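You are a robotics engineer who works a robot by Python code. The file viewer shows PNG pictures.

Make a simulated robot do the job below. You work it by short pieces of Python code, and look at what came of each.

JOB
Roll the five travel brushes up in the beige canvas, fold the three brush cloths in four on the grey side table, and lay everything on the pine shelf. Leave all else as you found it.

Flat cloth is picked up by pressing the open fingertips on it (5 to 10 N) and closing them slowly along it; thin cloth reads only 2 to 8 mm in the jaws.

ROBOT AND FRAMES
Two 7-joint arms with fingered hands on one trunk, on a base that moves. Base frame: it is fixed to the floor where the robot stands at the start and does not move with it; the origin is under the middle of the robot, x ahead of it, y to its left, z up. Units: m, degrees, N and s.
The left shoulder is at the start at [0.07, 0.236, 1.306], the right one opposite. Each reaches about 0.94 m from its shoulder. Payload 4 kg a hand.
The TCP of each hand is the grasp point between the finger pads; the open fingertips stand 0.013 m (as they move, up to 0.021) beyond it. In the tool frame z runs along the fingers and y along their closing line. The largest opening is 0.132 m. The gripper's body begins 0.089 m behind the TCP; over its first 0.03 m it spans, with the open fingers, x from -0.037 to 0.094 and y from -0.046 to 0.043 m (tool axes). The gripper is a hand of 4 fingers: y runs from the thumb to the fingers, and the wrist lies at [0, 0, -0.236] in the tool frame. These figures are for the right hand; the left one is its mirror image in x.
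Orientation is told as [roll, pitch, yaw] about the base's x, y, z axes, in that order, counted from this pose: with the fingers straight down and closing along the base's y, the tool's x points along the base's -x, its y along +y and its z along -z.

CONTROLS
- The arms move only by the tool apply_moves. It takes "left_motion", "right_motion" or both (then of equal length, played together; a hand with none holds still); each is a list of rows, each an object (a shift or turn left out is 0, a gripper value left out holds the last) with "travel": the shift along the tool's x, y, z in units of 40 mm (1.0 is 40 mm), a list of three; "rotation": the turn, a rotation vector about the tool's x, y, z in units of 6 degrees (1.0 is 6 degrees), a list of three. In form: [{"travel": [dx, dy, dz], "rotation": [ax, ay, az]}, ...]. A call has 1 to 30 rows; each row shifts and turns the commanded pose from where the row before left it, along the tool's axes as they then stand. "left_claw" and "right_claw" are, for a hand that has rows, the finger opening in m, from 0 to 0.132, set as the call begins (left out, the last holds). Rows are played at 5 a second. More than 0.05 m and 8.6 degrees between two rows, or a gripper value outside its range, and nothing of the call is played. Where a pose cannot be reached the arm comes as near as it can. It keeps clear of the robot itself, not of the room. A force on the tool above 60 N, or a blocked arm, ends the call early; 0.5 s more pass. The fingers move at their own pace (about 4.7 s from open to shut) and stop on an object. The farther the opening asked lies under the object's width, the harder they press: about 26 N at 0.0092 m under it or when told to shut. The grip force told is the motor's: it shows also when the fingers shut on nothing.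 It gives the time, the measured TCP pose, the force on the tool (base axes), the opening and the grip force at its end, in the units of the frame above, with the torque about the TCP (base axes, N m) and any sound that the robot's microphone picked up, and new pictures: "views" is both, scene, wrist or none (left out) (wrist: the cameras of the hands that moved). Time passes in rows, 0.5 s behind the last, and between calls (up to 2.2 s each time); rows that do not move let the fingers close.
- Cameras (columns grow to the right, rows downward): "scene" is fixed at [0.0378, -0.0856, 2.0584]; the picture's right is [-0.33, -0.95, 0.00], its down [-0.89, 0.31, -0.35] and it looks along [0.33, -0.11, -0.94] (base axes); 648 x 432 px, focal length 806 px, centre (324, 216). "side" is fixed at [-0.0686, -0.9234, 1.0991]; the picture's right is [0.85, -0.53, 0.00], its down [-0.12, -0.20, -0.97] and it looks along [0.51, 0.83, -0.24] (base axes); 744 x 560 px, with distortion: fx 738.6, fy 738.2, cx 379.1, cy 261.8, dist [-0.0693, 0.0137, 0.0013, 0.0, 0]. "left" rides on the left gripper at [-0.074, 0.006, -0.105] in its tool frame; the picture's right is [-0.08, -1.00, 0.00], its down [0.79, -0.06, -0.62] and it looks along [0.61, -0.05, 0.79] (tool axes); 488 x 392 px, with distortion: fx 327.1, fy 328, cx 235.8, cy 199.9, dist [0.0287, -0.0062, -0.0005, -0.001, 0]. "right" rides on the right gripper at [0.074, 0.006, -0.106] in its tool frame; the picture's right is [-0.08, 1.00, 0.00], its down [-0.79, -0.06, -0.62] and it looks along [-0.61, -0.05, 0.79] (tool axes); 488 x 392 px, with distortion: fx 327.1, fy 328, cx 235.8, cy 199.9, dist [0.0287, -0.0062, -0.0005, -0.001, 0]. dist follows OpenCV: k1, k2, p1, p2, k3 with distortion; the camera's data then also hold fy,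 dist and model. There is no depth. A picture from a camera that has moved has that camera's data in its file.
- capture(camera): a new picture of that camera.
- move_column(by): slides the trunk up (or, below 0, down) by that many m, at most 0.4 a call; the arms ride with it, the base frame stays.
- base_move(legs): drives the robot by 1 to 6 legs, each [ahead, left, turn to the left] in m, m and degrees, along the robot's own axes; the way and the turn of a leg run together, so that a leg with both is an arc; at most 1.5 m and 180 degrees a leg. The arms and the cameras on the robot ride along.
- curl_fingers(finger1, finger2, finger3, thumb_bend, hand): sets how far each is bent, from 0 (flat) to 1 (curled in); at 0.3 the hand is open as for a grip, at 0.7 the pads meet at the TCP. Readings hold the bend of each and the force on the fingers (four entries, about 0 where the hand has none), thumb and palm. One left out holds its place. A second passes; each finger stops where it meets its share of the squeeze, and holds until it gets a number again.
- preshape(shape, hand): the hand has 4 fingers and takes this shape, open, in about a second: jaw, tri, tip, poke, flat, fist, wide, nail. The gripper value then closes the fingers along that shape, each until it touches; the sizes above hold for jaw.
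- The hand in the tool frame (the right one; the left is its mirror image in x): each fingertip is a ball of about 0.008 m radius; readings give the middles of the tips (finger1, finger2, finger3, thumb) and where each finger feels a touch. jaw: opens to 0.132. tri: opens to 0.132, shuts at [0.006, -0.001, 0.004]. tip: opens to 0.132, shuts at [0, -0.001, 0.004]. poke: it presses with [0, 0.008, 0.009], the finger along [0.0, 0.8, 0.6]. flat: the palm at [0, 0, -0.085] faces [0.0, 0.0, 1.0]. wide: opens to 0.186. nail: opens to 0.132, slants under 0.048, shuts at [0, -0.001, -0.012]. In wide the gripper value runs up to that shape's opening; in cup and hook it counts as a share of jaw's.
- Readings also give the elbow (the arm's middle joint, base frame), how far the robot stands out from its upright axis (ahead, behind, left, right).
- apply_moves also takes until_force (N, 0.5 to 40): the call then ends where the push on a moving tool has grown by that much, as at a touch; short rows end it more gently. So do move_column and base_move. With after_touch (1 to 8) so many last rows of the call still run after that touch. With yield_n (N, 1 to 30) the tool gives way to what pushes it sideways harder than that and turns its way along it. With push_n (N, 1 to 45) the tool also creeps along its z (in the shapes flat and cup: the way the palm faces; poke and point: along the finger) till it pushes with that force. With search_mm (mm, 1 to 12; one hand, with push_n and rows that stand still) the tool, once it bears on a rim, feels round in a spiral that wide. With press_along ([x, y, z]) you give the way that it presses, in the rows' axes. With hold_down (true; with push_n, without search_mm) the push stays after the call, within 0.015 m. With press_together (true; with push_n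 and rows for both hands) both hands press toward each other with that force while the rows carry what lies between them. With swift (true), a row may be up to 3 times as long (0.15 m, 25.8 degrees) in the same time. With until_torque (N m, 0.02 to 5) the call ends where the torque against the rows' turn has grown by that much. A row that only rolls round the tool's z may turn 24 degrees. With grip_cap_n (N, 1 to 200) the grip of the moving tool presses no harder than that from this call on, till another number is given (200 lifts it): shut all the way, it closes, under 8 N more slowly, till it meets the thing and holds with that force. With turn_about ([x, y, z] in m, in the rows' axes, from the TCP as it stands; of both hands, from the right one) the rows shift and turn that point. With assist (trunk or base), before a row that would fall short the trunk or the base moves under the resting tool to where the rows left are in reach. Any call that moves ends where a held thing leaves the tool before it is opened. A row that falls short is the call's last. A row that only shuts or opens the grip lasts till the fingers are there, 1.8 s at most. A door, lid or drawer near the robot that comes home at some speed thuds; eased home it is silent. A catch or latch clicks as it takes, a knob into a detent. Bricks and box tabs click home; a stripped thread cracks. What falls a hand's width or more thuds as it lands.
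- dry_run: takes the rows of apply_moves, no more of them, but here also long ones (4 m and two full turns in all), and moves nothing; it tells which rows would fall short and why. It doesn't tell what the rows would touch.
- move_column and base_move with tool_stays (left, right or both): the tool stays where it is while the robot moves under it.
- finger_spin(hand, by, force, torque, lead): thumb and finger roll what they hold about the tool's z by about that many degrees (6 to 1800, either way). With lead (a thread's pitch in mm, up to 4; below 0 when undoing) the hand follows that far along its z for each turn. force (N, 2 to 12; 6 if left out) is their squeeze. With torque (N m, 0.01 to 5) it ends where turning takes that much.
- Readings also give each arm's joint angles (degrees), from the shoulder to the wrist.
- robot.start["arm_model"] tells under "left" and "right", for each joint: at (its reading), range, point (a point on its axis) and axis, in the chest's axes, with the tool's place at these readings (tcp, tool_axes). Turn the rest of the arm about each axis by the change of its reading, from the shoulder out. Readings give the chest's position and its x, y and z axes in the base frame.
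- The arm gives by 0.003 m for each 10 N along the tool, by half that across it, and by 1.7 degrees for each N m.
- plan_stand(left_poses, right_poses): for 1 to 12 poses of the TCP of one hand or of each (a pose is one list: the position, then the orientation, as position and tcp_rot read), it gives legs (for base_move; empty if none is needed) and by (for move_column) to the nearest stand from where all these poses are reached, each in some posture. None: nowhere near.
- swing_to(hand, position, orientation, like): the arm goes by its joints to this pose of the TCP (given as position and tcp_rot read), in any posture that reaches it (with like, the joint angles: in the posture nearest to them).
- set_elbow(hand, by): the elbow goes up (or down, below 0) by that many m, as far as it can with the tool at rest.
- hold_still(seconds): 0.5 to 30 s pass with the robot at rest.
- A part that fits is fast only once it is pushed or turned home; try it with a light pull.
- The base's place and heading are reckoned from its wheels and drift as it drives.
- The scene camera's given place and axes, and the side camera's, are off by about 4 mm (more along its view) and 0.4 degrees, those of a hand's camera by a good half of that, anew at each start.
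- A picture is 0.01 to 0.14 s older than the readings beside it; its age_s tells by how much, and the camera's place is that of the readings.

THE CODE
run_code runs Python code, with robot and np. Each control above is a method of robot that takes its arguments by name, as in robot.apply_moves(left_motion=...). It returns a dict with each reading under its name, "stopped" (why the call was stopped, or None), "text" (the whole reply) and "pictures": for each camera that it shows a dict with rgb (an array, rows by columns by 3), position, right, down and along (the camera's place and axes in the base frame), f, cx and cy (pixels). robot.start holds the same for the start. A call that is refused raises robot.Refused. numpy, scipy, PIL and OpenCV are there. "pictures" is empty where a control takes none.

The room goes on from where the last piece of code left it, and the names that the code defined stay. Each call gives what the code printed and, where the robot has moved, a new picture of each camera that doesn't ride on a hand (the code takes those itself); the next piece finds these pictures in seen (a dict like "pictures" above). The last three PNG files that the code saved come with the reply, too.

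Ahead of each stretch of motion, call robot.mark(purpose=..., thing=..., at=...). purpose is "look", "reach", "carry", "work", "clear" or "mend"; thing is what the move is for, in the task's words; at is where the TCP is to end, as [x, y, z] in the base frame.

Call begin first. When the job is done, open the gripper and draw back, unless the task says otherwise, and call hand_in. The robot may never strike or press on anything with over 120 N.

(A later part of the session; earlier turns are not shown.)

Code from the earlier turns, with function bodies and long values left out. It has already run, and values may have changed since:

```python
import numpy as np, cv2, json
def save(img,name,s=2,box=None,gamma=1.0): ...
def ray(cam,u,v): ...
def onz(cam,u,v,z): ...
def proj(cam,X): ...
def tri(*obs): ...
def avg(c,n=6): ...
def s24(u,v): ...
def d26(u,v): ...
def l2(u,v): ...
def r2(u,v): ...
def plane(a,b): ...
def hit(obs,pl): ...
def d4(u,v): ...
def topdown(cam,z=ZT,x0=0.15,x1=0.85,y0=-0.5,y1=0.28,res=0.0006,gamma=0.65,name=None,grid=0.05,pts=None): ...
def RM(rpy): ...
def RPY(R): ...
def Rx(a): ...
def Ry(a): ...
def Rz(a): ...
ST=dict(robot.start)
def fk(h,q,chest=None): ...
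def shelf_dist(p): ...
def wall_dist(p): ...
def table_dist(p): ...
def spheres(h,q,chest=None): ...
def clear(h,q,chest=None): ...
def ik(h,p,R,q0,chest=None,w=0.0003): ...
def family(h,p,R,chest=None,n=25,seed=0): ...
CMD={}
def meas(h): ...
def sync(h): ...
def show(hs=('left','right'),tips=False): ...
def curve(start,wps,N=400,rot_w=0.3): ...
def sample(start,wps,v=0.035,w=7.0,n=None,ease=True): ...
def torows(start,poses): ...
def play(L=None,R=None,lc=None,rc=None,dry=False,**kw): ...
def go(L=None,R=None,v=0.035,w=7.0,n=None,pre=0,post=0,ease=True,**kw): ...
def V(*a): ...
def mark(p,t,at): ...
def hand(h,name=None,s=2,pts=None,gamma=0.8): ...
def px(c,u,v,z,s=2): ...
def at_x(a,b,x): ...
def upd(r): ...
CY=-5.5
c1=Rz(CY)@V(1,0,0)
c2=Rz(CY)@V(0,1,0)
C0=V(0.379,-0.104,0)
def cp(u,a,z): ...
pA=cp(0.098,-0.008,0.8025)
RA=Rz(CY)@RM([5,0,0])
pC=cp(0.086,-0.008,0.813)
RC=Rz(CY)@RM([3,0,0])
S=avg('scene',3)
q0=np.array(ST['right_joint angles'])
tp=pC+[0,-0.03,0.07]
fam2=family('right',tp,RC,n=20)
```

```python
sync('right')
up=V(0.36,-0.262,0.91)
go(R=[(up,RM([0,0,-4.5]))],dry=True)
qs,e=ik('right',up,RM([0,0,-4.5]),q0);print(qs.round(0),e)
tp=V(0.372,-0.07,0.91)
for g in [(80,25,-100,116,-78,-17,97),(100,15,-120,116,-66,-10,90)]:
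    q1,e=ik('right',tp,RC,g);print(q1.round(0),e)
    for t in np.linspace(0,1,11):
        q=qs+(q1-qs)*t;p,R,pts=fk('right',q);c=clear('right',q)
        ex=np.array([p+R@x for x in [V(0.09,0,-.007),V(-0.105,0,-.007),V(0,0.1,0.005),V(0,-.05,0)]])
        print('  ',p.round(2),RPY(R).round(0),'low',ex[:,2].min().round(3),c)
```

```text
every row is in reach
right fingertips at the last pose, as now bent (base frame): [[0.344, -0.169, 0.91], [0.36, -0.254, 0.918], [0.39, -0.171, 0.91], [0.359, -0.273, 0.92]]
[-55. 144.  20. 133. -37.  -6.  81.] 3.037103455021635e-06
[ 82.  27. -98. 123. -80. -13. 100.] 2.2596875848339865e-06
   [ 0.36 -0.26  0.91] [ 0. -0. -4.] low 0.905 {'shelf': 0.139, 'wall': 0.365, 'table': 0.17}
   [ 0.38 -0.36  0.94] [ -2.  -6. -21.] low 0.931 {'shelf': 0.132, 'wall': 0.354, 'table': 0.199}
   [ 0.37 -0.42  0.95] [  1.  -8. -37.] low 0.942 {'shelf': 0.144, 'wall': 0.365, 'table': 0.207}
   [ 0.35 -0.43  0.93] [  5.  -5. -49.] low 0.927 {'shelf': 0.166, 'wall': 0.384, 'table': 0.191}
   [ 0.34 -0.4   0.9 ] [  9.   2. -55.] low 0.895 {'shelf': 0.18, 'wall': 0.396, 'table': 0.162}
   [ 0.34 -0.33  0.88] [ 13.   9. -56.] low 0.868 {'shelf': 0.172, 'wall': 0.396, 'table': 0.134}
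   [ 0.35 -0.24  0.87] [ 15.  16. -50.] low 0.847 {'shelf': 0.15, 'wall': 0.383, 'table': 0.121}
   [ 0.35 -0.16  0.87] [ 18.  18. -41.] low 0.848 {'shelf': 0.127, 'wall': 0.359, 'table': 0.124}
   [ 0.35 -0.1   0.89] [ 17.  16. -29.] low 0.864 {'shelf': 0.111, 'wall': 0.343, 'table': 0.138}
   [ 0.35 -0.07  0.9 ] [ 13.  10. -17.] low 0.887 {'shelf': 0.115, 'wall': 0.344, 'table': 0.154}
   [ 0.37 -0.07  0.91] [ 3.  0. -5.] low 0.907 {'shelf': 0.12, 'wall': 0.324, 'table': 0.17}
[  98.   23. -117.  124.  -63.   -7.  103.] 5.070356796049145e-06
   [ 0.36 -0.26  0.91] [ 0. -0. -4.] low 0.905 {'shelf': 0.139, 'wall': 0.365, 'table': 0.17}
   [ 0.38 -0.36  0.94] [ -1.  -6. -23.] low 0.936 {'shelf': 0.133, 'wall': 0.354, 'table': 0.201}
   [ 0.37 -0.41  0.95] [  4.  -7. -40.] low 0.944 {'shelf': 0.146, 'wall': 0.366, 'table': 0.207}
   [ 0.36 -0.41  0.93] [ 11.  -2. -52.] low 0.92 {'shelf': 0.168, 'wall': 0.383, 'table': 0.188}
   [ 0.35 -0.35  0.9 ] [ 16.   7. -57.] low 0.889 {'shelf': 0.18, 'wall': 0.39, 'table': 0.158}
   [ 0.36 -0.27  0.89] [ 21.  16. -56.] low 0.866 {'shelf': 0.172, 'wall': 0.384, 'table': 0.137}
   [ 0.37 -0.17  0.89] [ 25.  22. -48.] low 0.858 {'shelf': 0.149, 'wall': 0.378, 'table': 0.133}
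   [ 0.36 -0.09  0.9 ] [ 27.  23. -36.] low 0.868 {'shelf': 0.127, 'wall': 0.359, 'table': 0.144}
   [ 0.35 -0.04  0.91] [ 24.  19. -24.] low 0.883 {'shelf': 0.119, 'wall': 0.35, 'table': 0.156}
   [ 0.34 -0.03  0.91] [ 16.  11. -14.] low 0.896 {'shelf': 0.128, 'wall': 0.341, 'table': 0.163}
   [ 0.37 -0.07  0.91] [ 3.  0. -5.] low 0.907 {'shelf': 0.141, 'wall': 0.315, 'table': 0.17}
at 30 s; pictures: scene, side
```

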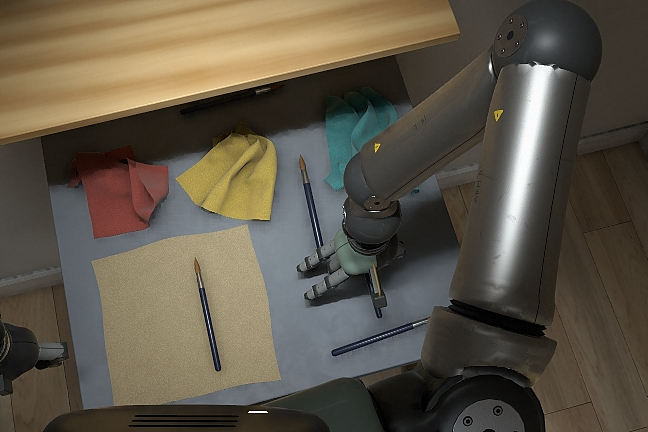

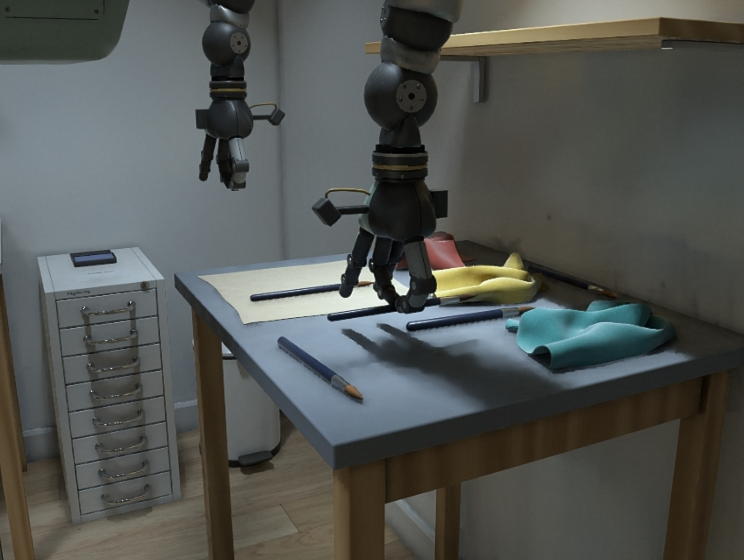

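```python
mark('carry','travel brush',pC)
r=go(R=[(up,RM([0,0,-4.5]))],v=0.025)
try:
    r=upd(robot.swing_to(hand='right',position=tp.tolist(),orientation=RPY(RC).round(2).tolist(),like=[95,23,-114,124,-66,-8,102]));sync('right')
except robot.Refused as e: print('refused',e)
show(tips=True)
cr=hand('right')
```

```text
refused it found no way there; nothing moved
t 31.7 stopped None chest z 1.3074
left [0.3587, 0.2392, 0.9204] [0.1, 0.1, -5.0] F [-0.2, 0.8, -0.2] open 0.0189 grip 0.0 ff [0.0, 0.0, 0.0, 0.0, 0.0, 0.0] q [103.1, 52.0, -123.0, 134.4, -68.1, -9.7, -106.8] cmd-meas [ 1.3  0.8 -0.4] {'shelf': 0.178, 'wall': 0.363, 'table': 0.183}
   tips [[-0.0225, 0.1028, -0.0115], [0.0003, 0.0182, -0.0108], [0.0233, 0.1033, -0.0116], [-0.0003, -0.0202, -0.0118]] bend [0.01, 0.7, 0.01, 0.53]
right [0.3595, -0.2613, 0.908] [-0.2, 0.0, -4.8] F [0.0, 0.1, -0.5] open 0.0027 grip 4.8 ff [0.1, 3.7, 0.0, 0.0, 3.7, 0.1] q [-58.6, 138.9, 27.3, 134.0, -44.7, -8.0, 81.1] cmd-meas [ 0.5 -0.7  2. ] {'shelf': 0.143, 'wall': 0.368, 'table': 0.17}
   tips [[0.0227, 0.0913, -0.0034], [-0.0004, 0.0078, -0.0114], [-0.0233, 0.0921, -0.0033], [-0.0006, -0.0118, -0.0126]] bend [0.12, 0.75, 0.12, 0.9]
at 32 s; pictures: scene, side, right.png
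```

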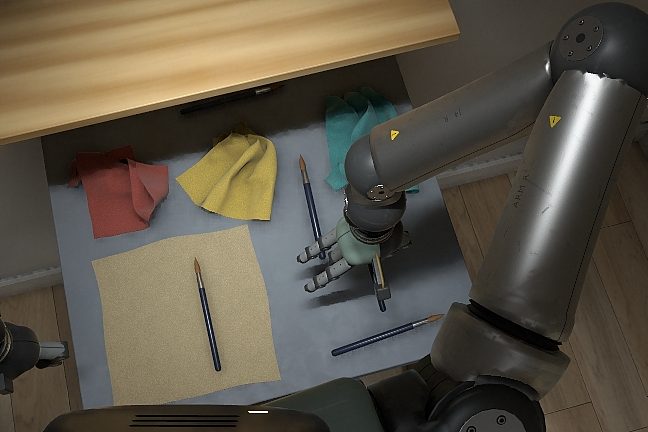

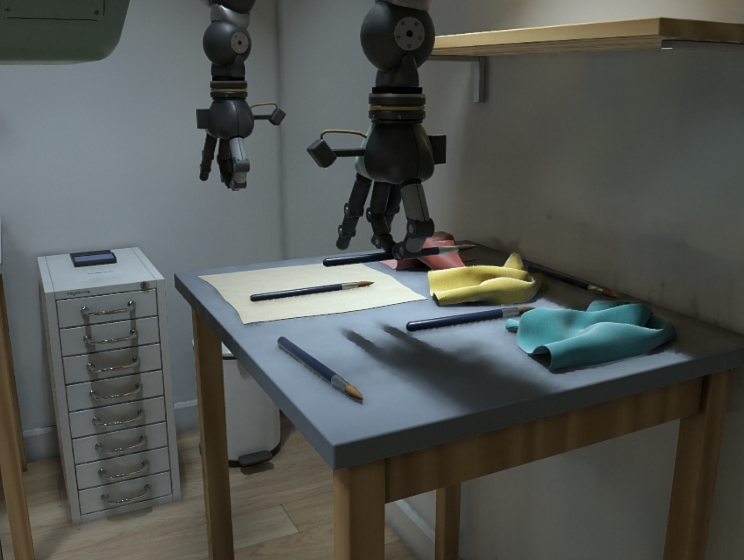

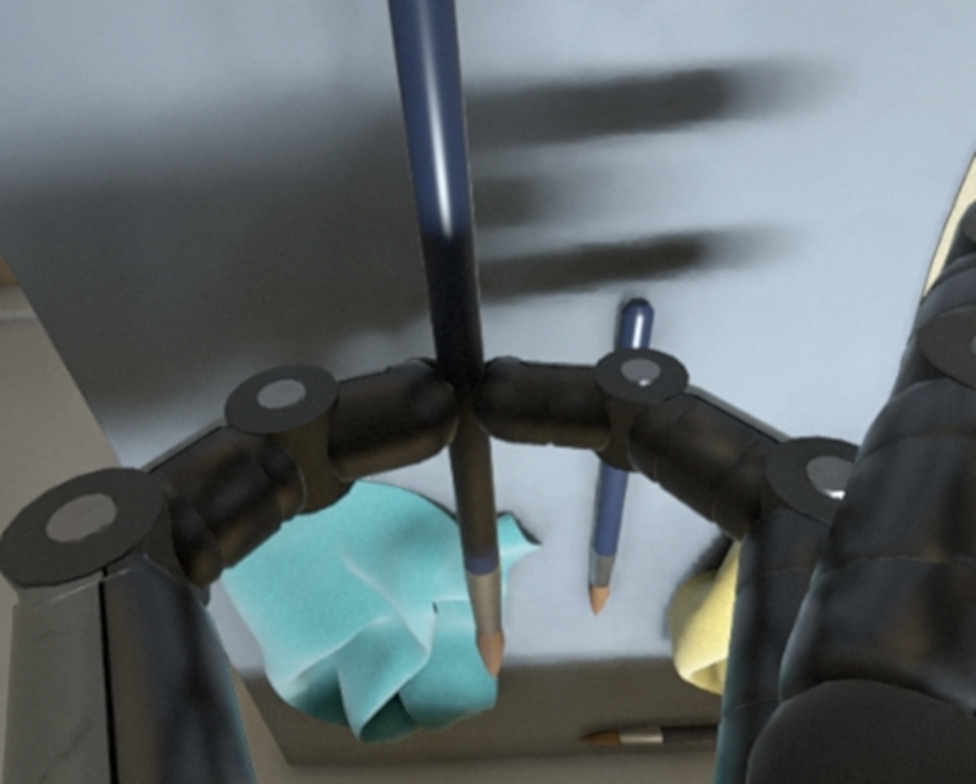

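```python
sync('right')
qs=np.array(ST['right_joint angles']);p0=meas('right')[0]
def seg_d(p,a,b):
    t=np.clip((p-a)@(b-a)/max((b-a)@(b-a),1e-9),0,1);return np.linalg.norm(p-a-t*(b-a))
def evalswing(h,qs,q1):
    a=fk(h,qs)[0];b=fk(h,q1)[0];dev=0;low=9;sh=9;tilt=0;lowx=9
    for t in np.linspace(0,1,21):
        q=qs+(q1-qs)*t;p,R,pts=fk(h,q);dev=max(dev,seg_d(p,a,b));low=min(low,p[2]);sh=min(sh,clear(h,q)['shelf']);tilt=max(tilt,np.degrees(np.arccos(-R[2,2])))
        lowx=min(lowx,min((p+R@x)[2] for x in [V(0.09,0,-.007),V(-0.105,0,-.007),V(0,0.1,0.005)]))
    return dict(dev=round(dev,3),sink=round(min(a[2],b[2])-low,3),shelf=sh,tilt=round(tilt),low=round(lowx,3))
cands=[]
for tp in [V(0.372,-0.07,0.91),V(0.38,-0.05,0.89),V(0.40,-0.12,0.90),V(0.37,-0.2,0.90),V(0.36,-0.3,0.91),V(0.42,-0.05,0.90)]:
    for g in [(80,25,-100,116,-78,-17,97),(100,15,-120,116,-66,-10,90),(115,15,-140,116,-50,-10,90)]:
        q1,e=ik('right',tp,RC,g);ev=evalswing('right',qs,q1);print(tp,q1.round(0),round(e,3),ev);cands.append((tp,q1,ev))
```

```text
[ 0.372 -0.07   0.91 ] [ 82.  27. -98. 123. -81. -13. 100.] 0.0 {'dev': np.float64(0.165), 'sink': np.float64(0.04), 'shelf': 0.111, 'tilt': 25, 'low': np.float64(0.847)}
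[ 0.372 -0.07   0.91 ] [  98.   23. -117.  124.  -63.   -7.  104.] 0.0 {'dev': np.float64(0.148), 'sink': np.float64(0.023), 'shelf': 0.119, 'tilt': 35, 'low': np.float64(0.859)}
[ 0.372 -0.07   0.91 ] [ 110.   15. -132.  125.  -47.   -4.  108.] 0.0 {'dev': np.float64(0.133), 'sink': np.float64(0.009), 'shelf': 0.129, 'tilt': 45, 'low': np.float64(0.87)}
[ 0.38 -0.05  0.89] [ 80.  24. -99. 118. -79. -15.  98.] 0.0 {'dev': np.float64(0.169), 'sink': np.float64(0.038), 'shelf': 0.1, 'tilt': 25, 'low': np.float64(0.826)}
[ 0.38 -0.05  0.89] [  95.   19. -117.  119.  -62.   -8.  103.] 0.0 {'dev': np.float64(0.152), 'sink': np.float64(0.019), 'shelf': 0.111, 'tilt': 35, 'low': np.float64(0.839)}
[ 0.38 -0.05  0.89] [ 107.   11. -131.  120.  -47.   -4.  107.] 0.0 {'dev': np.float64(0.136), 'sink': np.float64(0.003), 'shelf': 0.122, 'tilt': 45, 'low': np.float64(0.852)}
[ 0.4  -0.12  0.9 ] [ 82.  36. -99. 120. -78. -13.  89.] 0.0 {'dev': np.float64(0.178), 'sink': np.float64(0.034), 'shelf': 0.096, 'tilt': 21, 'low': np.float64(0.849)}
[ 0.4  -0.12  0.9 ] [  99.   31. -120.  122.  -61.   -7.   93.] 0.0 {'dev': np.float64(0.161), 'sink': np.float64(0.021), 'shelf': 0.107, 'tilt': 31, 'low': np.float64(0.854)}
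[ 0.4  -0.12  0.9 ] [ 111.   22. -137.  123.  -44.   -3.   97.] 0.0 {'dev': np.float64(0.142), 'sink': np.float64(0.01), 'shelf': 0.112, 'tilt': 41, 'low': np.float64(0.86)}
[ 0.37 -0.2   0.9 ] [  82.   51. -101.  129.  -77.  -14.   82.] 0.0 {'dev': np.float64(0.187), 'sink': np.float64(0.021), 'shelf': 0.124, 'tilt': 15, 'low': np.float64(0.872)}
[ 0.37 -0.2   0.9 ] [ 102.   46. -126.  130.  -60.  -11.   84.] 0.0 {'dev': np.float64(0.171), 'sink': np.float64(0.016), 'shelf': 0.129, 'tilt': 25, 'low': np.float64(0.869)}
[ 0.37 -0.2   0.9 ] [ 115.   35. -145.  131.  -43.   -8.   88.] 0.0 {'dev': np.float64(0.151), 'sink': np.float64(0.009), 'shelf': 0.132, 'tilt': 35, 'low': np.float64(0.868)}
[ 0.36 -0.3   0.91] [  83.   70. -100.  130.  -76.  -11.   64.] 0.0 {'dev': np.float64(0.18), 'sink': np.float64(0.011), 'shelf': 0.134, 'tilt': 12, 'low': np.float64(0.902)}
[ 0.36 -0.3   0.91] [ 106.   66. -129.  131.  -65.   -9.   65.] 0.0 {'dev': np.float64(0.174), 'sink': np.float64(0.018), 'shelf': 0.135, 'tilt': 16, 'low': np.float64(0.89)}
[ 0.36 -0.3   0.91] [ 118.   61. -145.  131.  -56.   -7.   67.] 0.0 {'dev': np.float64(0.162), 'sink': np.float64(0.022), 'shelf': 0.137, 'tilt': 21, 'low': np.float64(0.882)}
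[ 0.42 -0.05  0.9 ] [ 82.  24. -98. 111. -79. -11.  92.] 0.0 {'dev': np.float64(0.177), 'sink': np.float64(0.048), 'shelf': 0.071, 'tilt': 26, 'low': np.float64(0.827)}
[ 0.42 -0.05  0.9 ] [  97.   19. -116.  113.  -62.   -4.   97.] 0.0 {'dev': np.float64(0.159), 'sink': np.float64(0.031), 'shelf': 0.084, 'tilt': 35, 'low': np.float64(0.837)}
[ 0.42 -0.05  0.9 ] [ 108.   12. -131.  115.  -47.    1.  102.] 0.0 {'dev': np.float64(0.142), 'sink': np.float64(0.015), 'shelf': 0.098, 'tilt': 45, 'low': np.float64(0.848)}
at 32 s; pictures: none, as the robot has not moved
```

```python
done=False
for i in [7,6,2,8,10,9,11,13,12,14]:
    tp,q1,ev=cands[i]
    try:
        r=upd(robot.swing_to(hand='right',position=tp.tolist(),orientation=RPY(RC).round(2).tolist(),like=q1.round(1).tolist()));sync('right');print('ok',i);done=True;break
    except robot.Refused as e: print(i,'refused',e)
show(['right'],tips=True)
cr=hand('right')
```

```text
7 refused it found no way there; nothing moved
6 refused it found no way there; nothing moved
2 refused it found no way there; nothing moved
8 refused it found no way there; nothing moved
ok 10
t 39.1 stopped None chest z 1.3061
right [0.3703, -0.1997, 0.9001] [3.0, 0.0, -5.8] F [0.0, 0.3, -0.5] open 0.0027 grip 4.9 ff [0.1, 3.6, 0.0, 0.0, 3.6, 0.1] q [99.3, 46.6, -122.3, 130.9, -63.1, -11.3, 85.3] cmd-meas [0. 0. 0.] {'shelf': 0.132, 'wall': 0.357, 'table': 0.162}
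   tips [[0.0227, 0.0913, -0.0034], [-0.0004, 0.0078, -0.0114], [-0.0233, 0.0921, -0.0033], [-0.0006, -0.0118, -0.0126]] bend [0.12, 0.75, 0.12, 0.9]
at 39 s; pictures: scene, side, right.png
```

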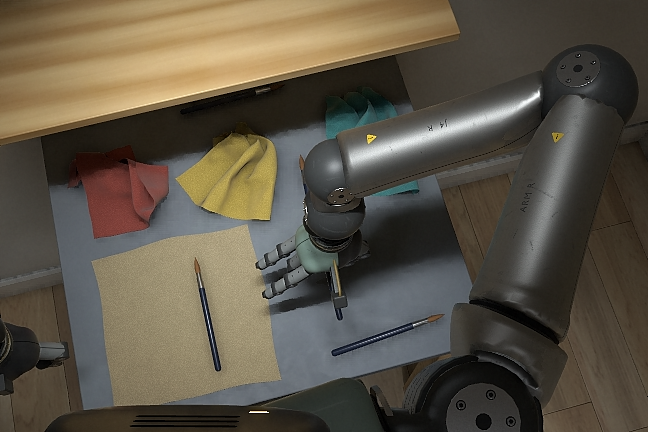

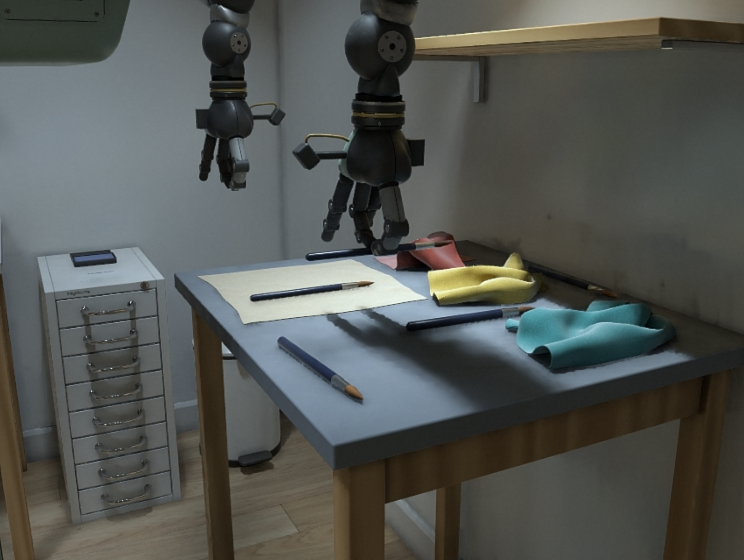

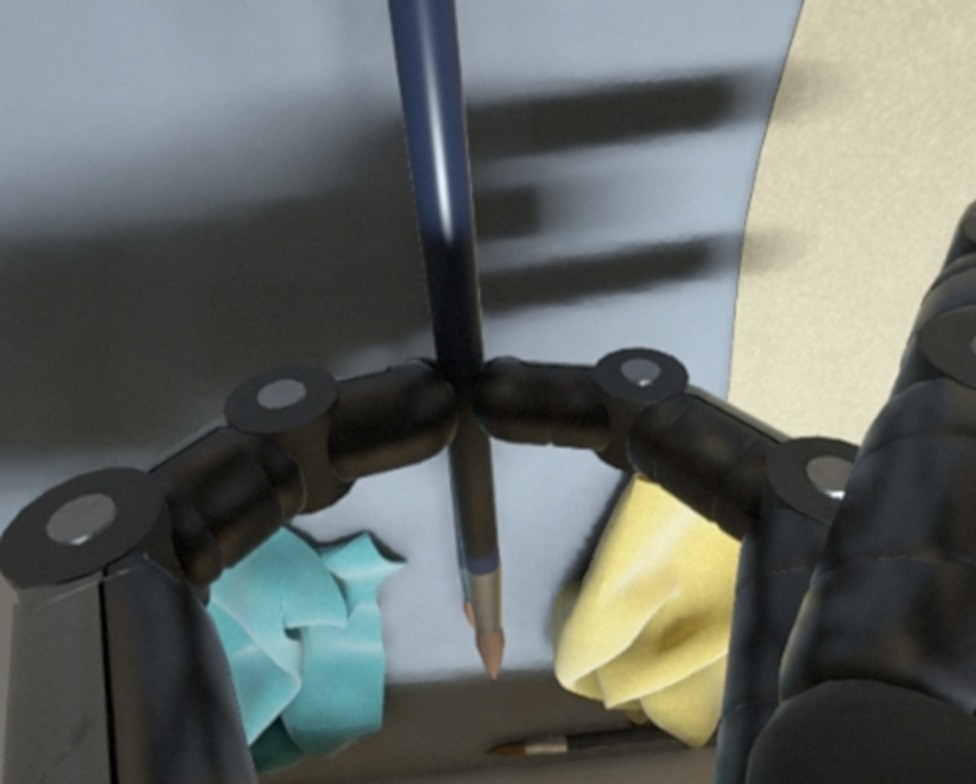

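```python
RC=Rz(-5)@RM([2,0,0])
pC=V(0.376,-0.0175,0.8135)
go(R=[(pC+[0,-0.03,0.02],RC),(pC,RC)],v=0.025,dry=True)
r=go(R=[(pC+[0,-0.03,0.02],RC),(pC,RC)],v=0.025);show(['right'])
cr=hand('right')
```

```text
every row is in reach
right fingertips at the last pose, as now bent (base frame): [[0.359, 0.075, 0.819], [0.375, -0.011, 0.825], [0.405, 0.072, 0.82], [0.374, -0.03, 0.826]]
t 42.2 stopped None chest z 1.3056
right [0.3748, -0.0179, 0.8128] [2.2, 0.0, -5.0] F [-0.1, 0.2, 0.0] open 0.0027 grip 5.0 ff [0.1, 3.6, 0.0, 0.1, 3.6, 0.0] q [84.1, 11.8, -118.3, 108.6, -61.1, -15.2, 99.1] cmd-meas [1.2 0.4 0.7] {'shelf': 0.103, 'wall': 0.307, 'table': 0.074}
at 42 s; pictures: scene, side, right.png
```

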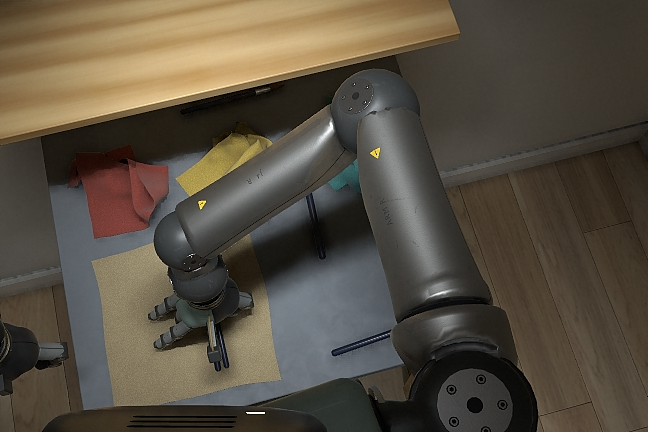

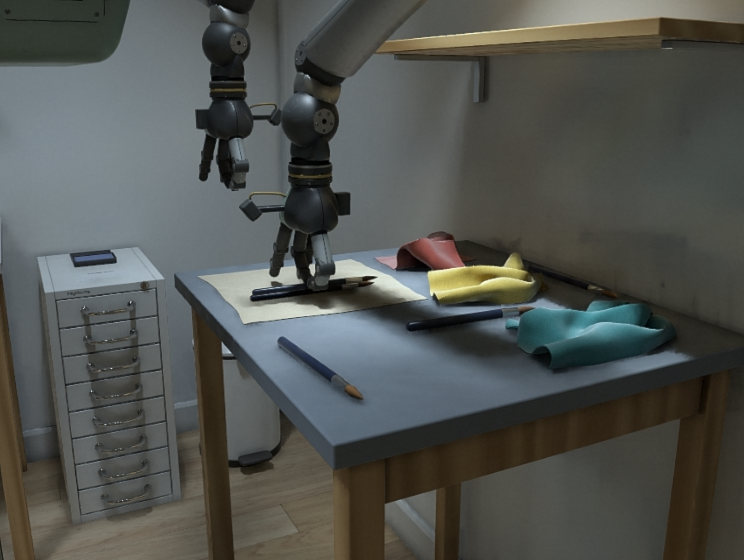

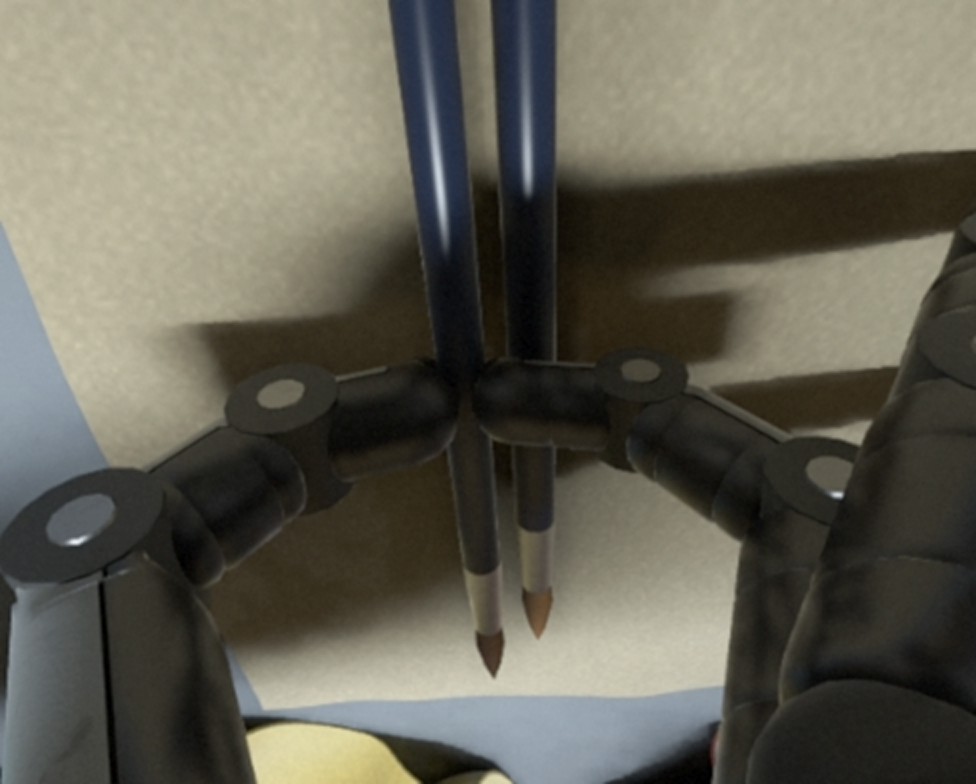

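```python
def sim(h,poses,q=None,verbose=False):
    q=np.array(ST[h+'_joint angles']) if q is None else q;worst=dict(shelf=9,wall=9,table=9);em=0
    for p,R in poses:
        q,e=ik(h,p,R,q);c=clear(h,q);em=max(em,e)
        for k in c: worst[k]=min(worst[k],c[k])
        if verbose: print(p.round(3),q.round(0),round(e,3),c)
    print('sim',h,'end q',q.round(0),'err',round(em,3),worst);return q
mark('clear','travel brush',pC+[0,0,0.03])
r=play(R=[CMD['right']]*2,rc=0.023);show(['right'])
cr=hand('right')
gB=V(0.490,-0.2225,0.83);RB=Rz(-7.6)@Ry(-10)@RM([3,0,0])
W=[(CMD['right'][0]+[0,-0.005,0.03],None),(V(0.43,-0.13,0.88),Rz(-6)@Ry(-6)@RM([3,0,0])),(gB+[-0.01,0.005,0.03],RB),(gB,RB)]
sim('right',sample(CMD['right'],W));go(R=W,dry=True);
```

```text
t 44.1 stopped None chest z 1.3056
right [0.3749, -0.018, 0.8129] [2.2, -0.1, -5.0] F [-0.2, 0.2, -0.2] open 0.0231 grip 0.0 ff [0.1, 0.0, 0.1, 0.1, 0.0, 0.1] q [84.1, 11.8, -118.3, 108.6, -61.1, -15.2, 99.1] cmd-meas [1.1 0.5 0.6] {'shelf': 0.103, 'wall': 0.307, 'table': 0.074}
sim right end q [  91.   43. -125.  109.  -51.  -18.   69.] err 0.0 {'shelf': 0.048, 'wall': 0.265, 'table': 0.088}
every row is in reach
right fingertips at the last pose, as now bent (base frame): [[0.477, -0.119, 0.843], [0.49, -0.204, 0.842], [0.522, -0.125, 0.85], [0.485, -0.243, 0.842]]
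at 44 s; pictures: scene, side, right.png
```

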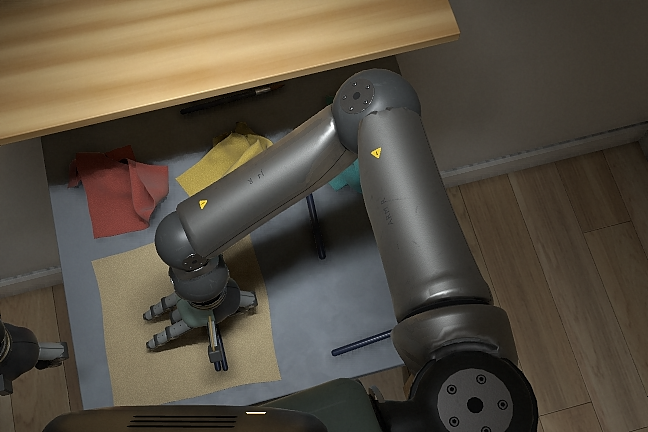

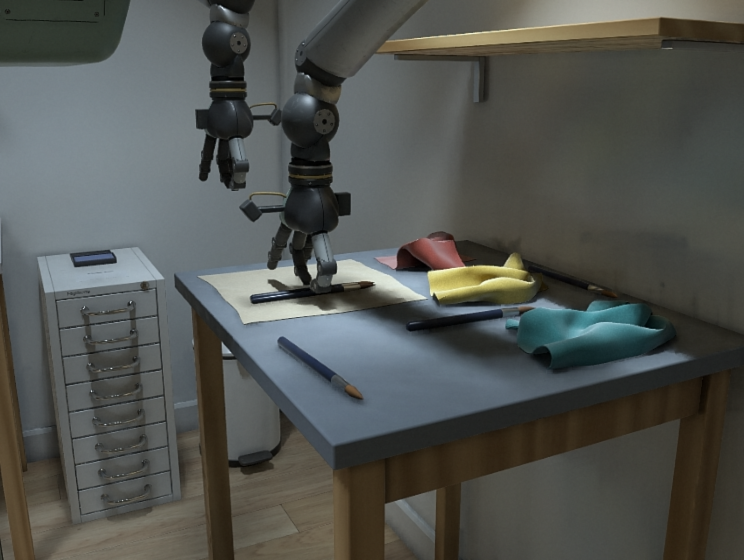

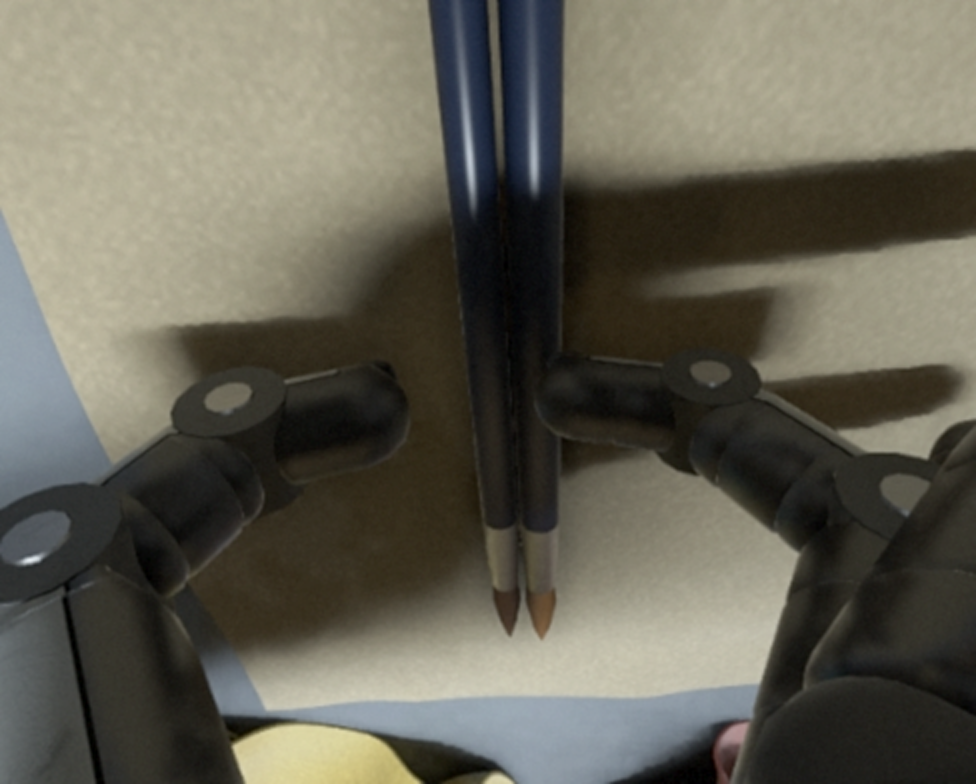

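```python
mark('reach','travel brush',[0.49,-0.2225,0.8])
r=go(R=W,v=0.03);show(['right'])
cr=hand('right',pts=[[0.4092,-0.2113,0.808],[0.5983,-0.2366,0.808],[0.49,-0.2222,0.808]])
```

```text
t 47.5 stopped None chest z 1.3065
right [0.4899, -0.2229, 0.8301] [3.0, -10.1, -7.4] F [-0.1, 0.0, 0.0] open 0.0231 grip 0.0 ff [0.1, 0.0, 0.0, 0.0, 0.0, 0.0] q [91.8, 42.7, -125.4, 109.8, -50.5, -18.4, 69.3] cmd-meas [ 0.1  0.4 -0.1] {'shelf': 0.051, 'wall': 0.268, 'table': 0.091}
at 48 s; pictures: scene, side, right.png
```

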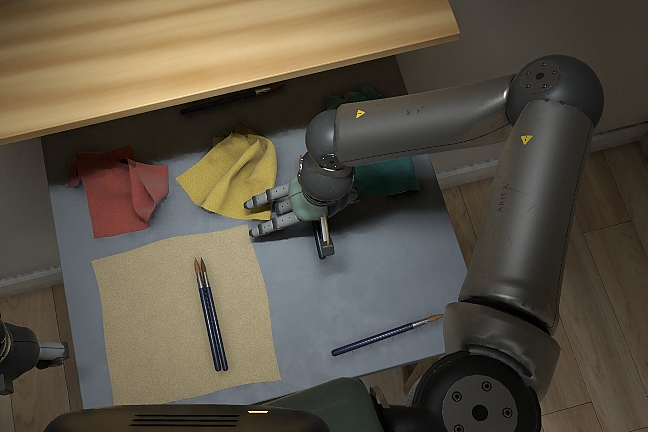

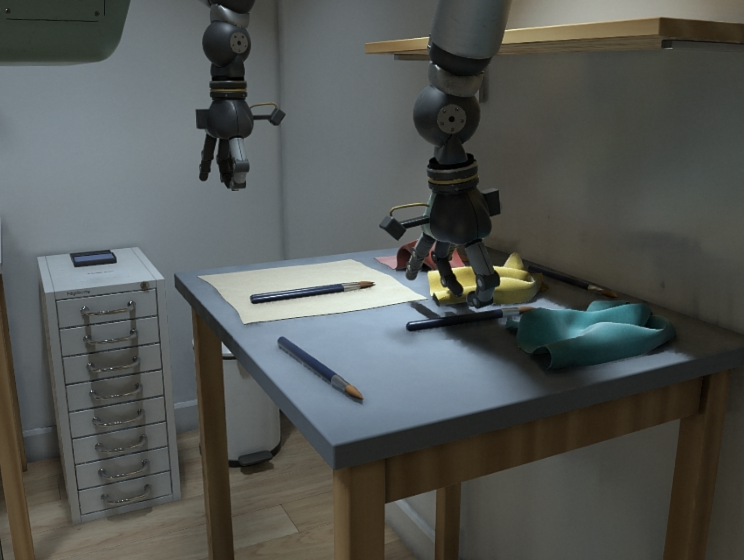

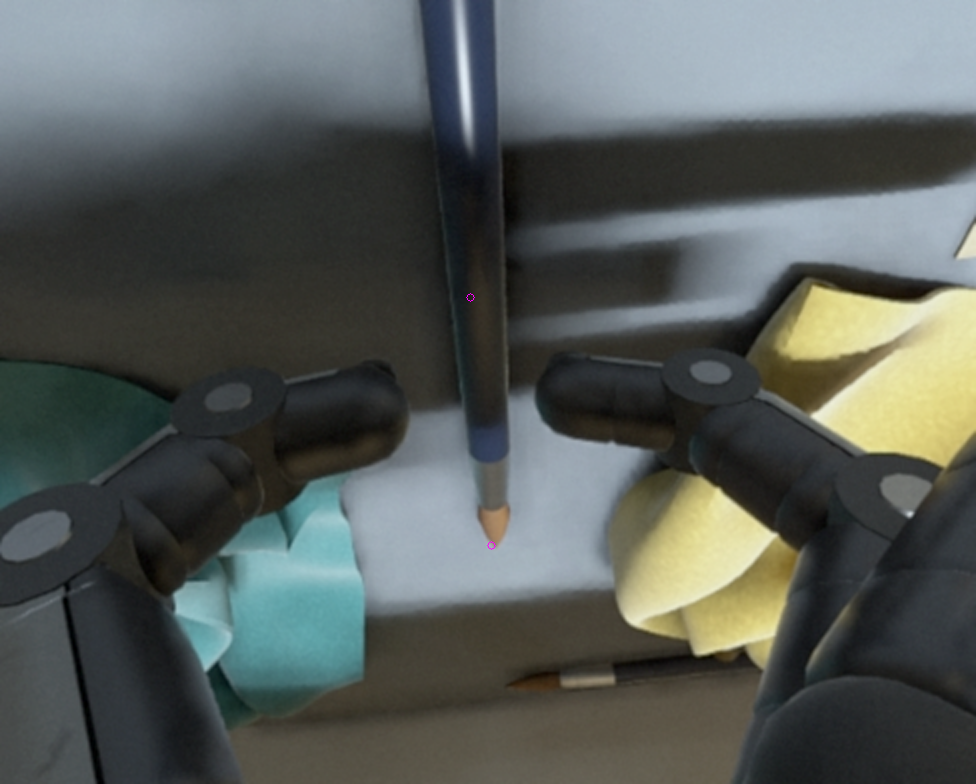

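```python
def pushsync(h,R): CMD[h]=(meas(h)[0],R)
def nailgrip(h,p,R,n=4,**kw):
    k='R' if h=='right' else 'L';c='rc' if h=='right' else 'lc'
    go(**{k:[(p,R)]},n=n);show([h])
    for i in range(3):
        play(**{k:[CMD[h]]*4},push_n=3,**kw);pushsync(h,R)
        if ST[h+'_force'][2]>1.5: break
    show([h]);print(ST.get(h+'_touch'))
    play(**{k:[CMD[h]]*5,c:0},push_n=3,grip_cap_n=5,**kw);pushsync(h,R);show([h],tips=True);print(ST.get(h+'_touch'))
RB=Rz(-7.6)@Ry(-7)@RM([3,0,0])
nailgrip('right',V(0.491,-0.2195,0.7992),RB)
pB=V(0.372,-0.030,0.814)
mark('carry','travel brush',pB)
r=go(R=[(CMD['right'][0]+[-0.004,0,0.032],None)],n=5);show(['right'])
cr=hand('right')
```

```text
t 49.0 stopped None chest z 1.3053
right [0.4905, -0.2183, 0.7998] [3.0, -7.1, -7.4] F [-0.2, 0.4, 0.3] open 0.0231 grip 0.0 ff [0.0, 0.1, 0.0, 0.1, 0.7, 0.0] q [87.3, 40.3, -124.1, 103.8, -49.7, -15.7, 66.9] cmd-meas [ 0.5 -1.2 -0.6] {'shelf': 0.044, 'wall': 0.262, 'table': 0.061}
t 50.0 stopped None chest z 1.3053
right [0.4908, -0.2188, 0.7995] [2.8, -7.1, -7.4] F [-0.3, -0.6, 2.2] open 0.0231 grip 0.1 ff [0.0, 0.0, 0.1, 0.0, 2.5, 0.0] q [87.2, 40.2, -124.0, 103.6, -49.9, -15.6, 66.9] cmd-meas [0. 0. 0.] {'shelf': 0.044, 'wall': 0.262, 'table': 0.06}
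[None, None, None, [0.0051, -0.02, -0.0044]]
t 52.2 stopped None chest z 1.3053
right [0.4913, -0.2175, 0.7993] [3.7, -7.1, -7.4] F [-0.1, 1.4, 4.3] open 0.0072 grip 5.2 ff [1.9, 4.1, 0.0, 0.0, 4.2, 0.0] q [87.1, 40.8, -123.9, 103.8, -49.0, -15.4, 66.2] cmd-meas [0. 0. 0.] {'shelf': 0.045, 'wall': 0.262, 'table': 0.061}
   tips [[0.0228, 0.0945, -0.0067], [0.0001, 0.0105, -0.0104], [-0.0233, 0.0891, -0.003], [0.0005, -0.0145, -0.0127]] bend [0.08, 0.74, 0.15, 0.9]
[[0.0234, 0.0956, 0.0011], [0.0, 0.0034, -0.0102], None, [-0.0005, -0.0078, -0.0105]]
t 53.5 stopped None chest z 1.3053
right [0.4875, -0.2187, 0.8303] [2.8, -7.0, -7.2] F [0.2, -0.2, -0.7] open 0.0072 grip 4.5 ff [0.0, 3.8, 0.0, 0.0, 3.9, 0.1] q [90.4, 42.1, -122.5, 107.8, -53.7, -14.8, 69.0] cmd-meas [-0.2  1.2  1. ] {'shelf': 0.042, 'wall': 0.265, 'table': 0.091}
at 54 s; pictures: scene, side, right.png
```

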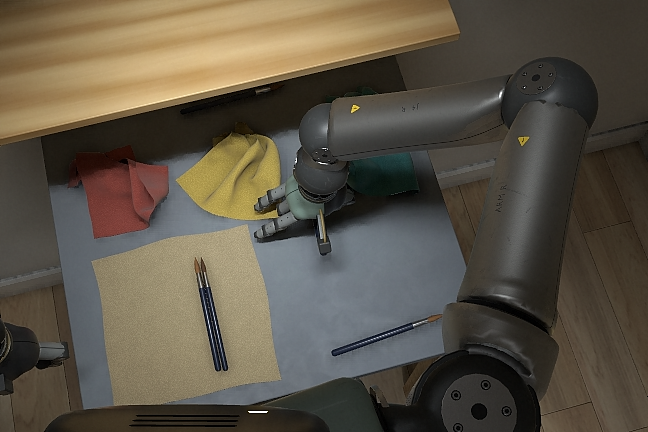

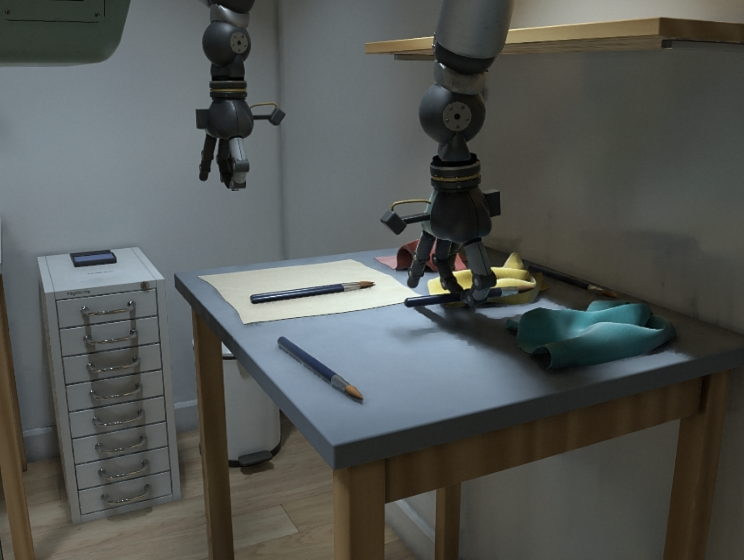

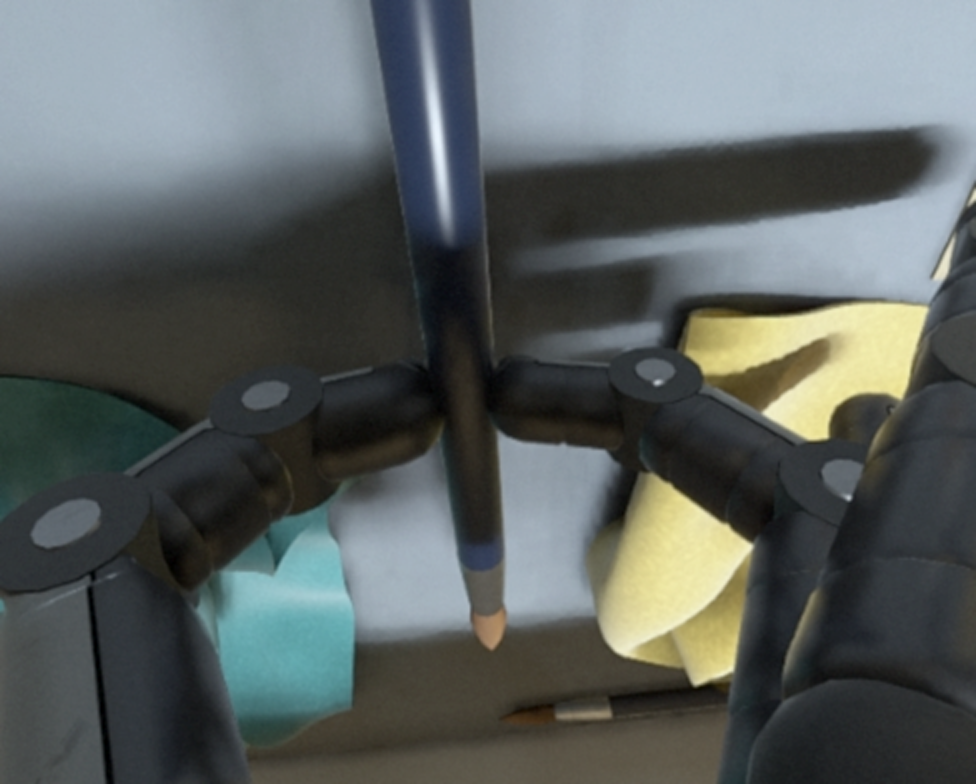

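```python
RB2=Rz(-5)@Ry(-7)@RM([3,0,0]);pB=V(0.372,-0.0295,0.813)
r=go(R=[(V(0.44,-0.16,0.85),None),(pB+[0.005,-0.025,0.02],RB2),(pB,RB2)],v=0.027);show(['right'])
cr=hand('right')
```

```text
t 56.2 stopped None chest z 1.3058
right [0.3706, -0.0306, 0.8121] [3.0, -6.8, -4.6] F [-0.5, 0.4, -0.3] open 0.0072 grip 5.2 ff [0.0, 3.9, 0.1, 0.0, 3.9, 0.0] q [82.4, 13.4, -118.6, 114.1, -63.2, -26.3, 102.2] cmd-meas [1.4 1.1 0.9] {'shelf': 0.1, 'wall': 0.309, 'table': 0.073}
at 56 s; pictures: scene, side, right.png
```

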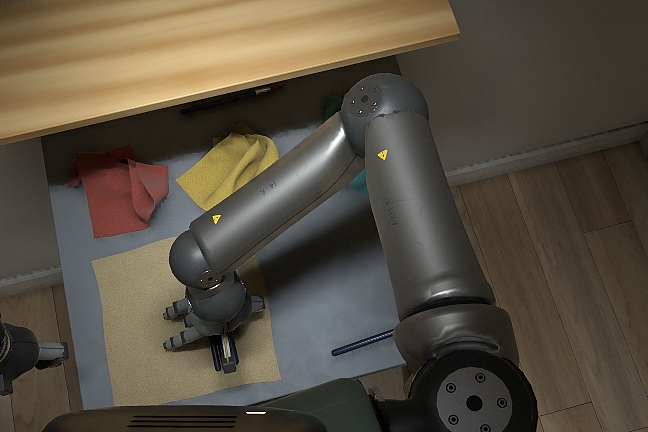

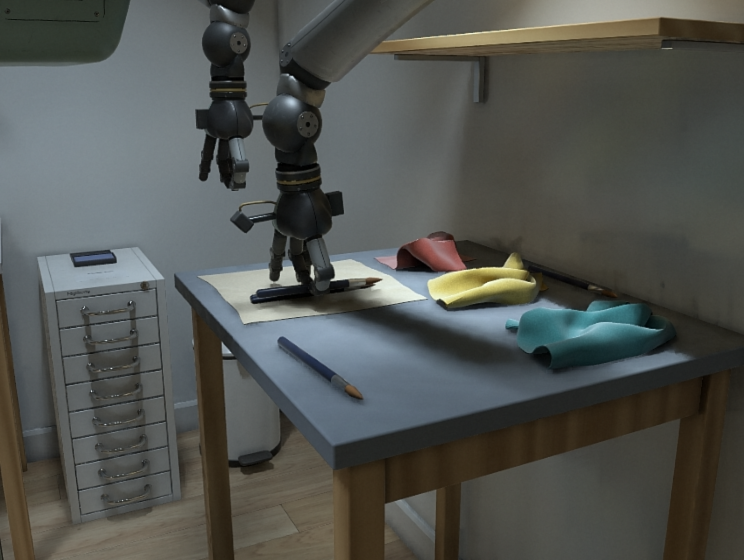

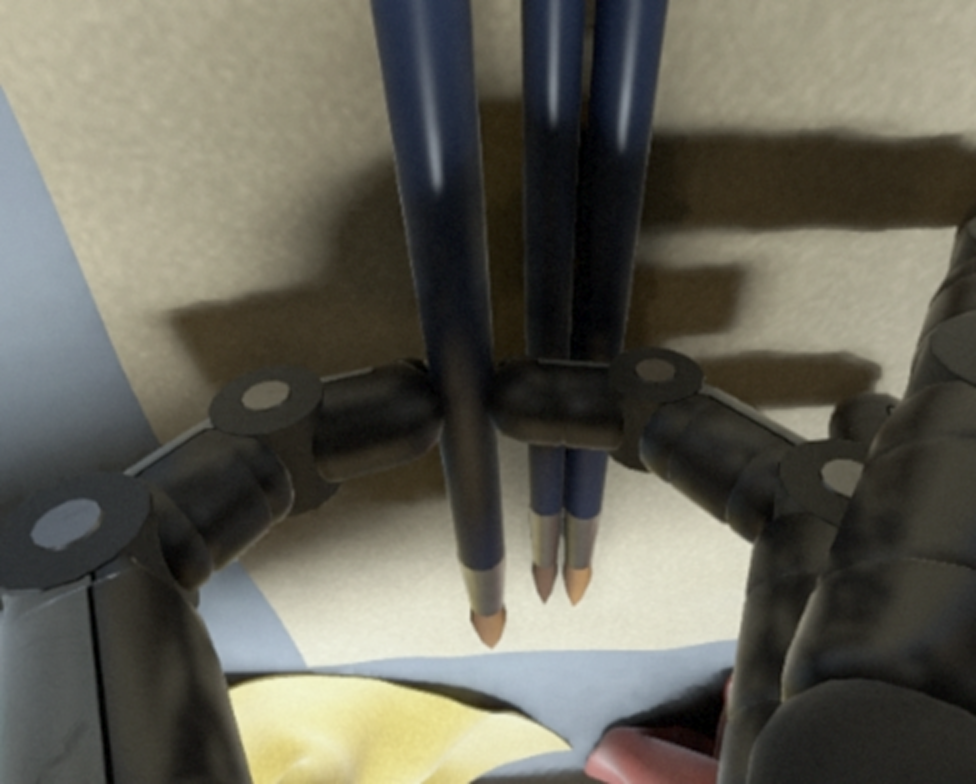

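```python
mark('clear','travel brush',pB+[0,0,0.03])
r=play(R=[CMD['right']]*2,rc=0.023);show(['right'])
cr=hand('right')
gD=V(0.2605,-0.258,0.83);RD=Rz(-90)@RM([1,0,0])
W=[(CMD['right'][0]+[0,-0.005,0.03],None),(V(0.33,-0.16,0.865),Rz(-50)@RM([2,0,0])),(gD+[0.005,0.005,0.02],RD),(gD,RD)]
sim('right',sample(CMD['right'],W));go(R=W+[(gD-[0,0,0.033],RD)],dry=True);
```

```text
t 58.5 stopped None chest z 1.3058
right [0.3704, -0.0315, 0.8118] [3.0, -6.9, -4.6] F [0.3, -0.1, -0.1] open 0.0222 grip 0.1 ff [0.1, 0.0, 0.1, 0.1, 0.0, 0.0] q [82.3, 13.6, -118.7, 114.2, -63.0, -26.5, 102.1] cmd-meas [1.6 2.  1.2] {'shelf': 0.1, 'wall': 0.31, 'table': 0.072}
sim right end q [  81.   61. -124.  138.  -62.  -35.  160.] err 0.0 {'shelf': 0.105, 'wall': 0.308, 'table': 0.087}
every row is in reach
right fingertips at the last pose, as now bent (base frame): [[0.361, -0.237, 0.808], [0.279, -0.26, 0.806], [0.361, -0.283, 0.808], [0.239, -0.261, 0.808]]
at 59 s; pictures: scene, side, right.png
```

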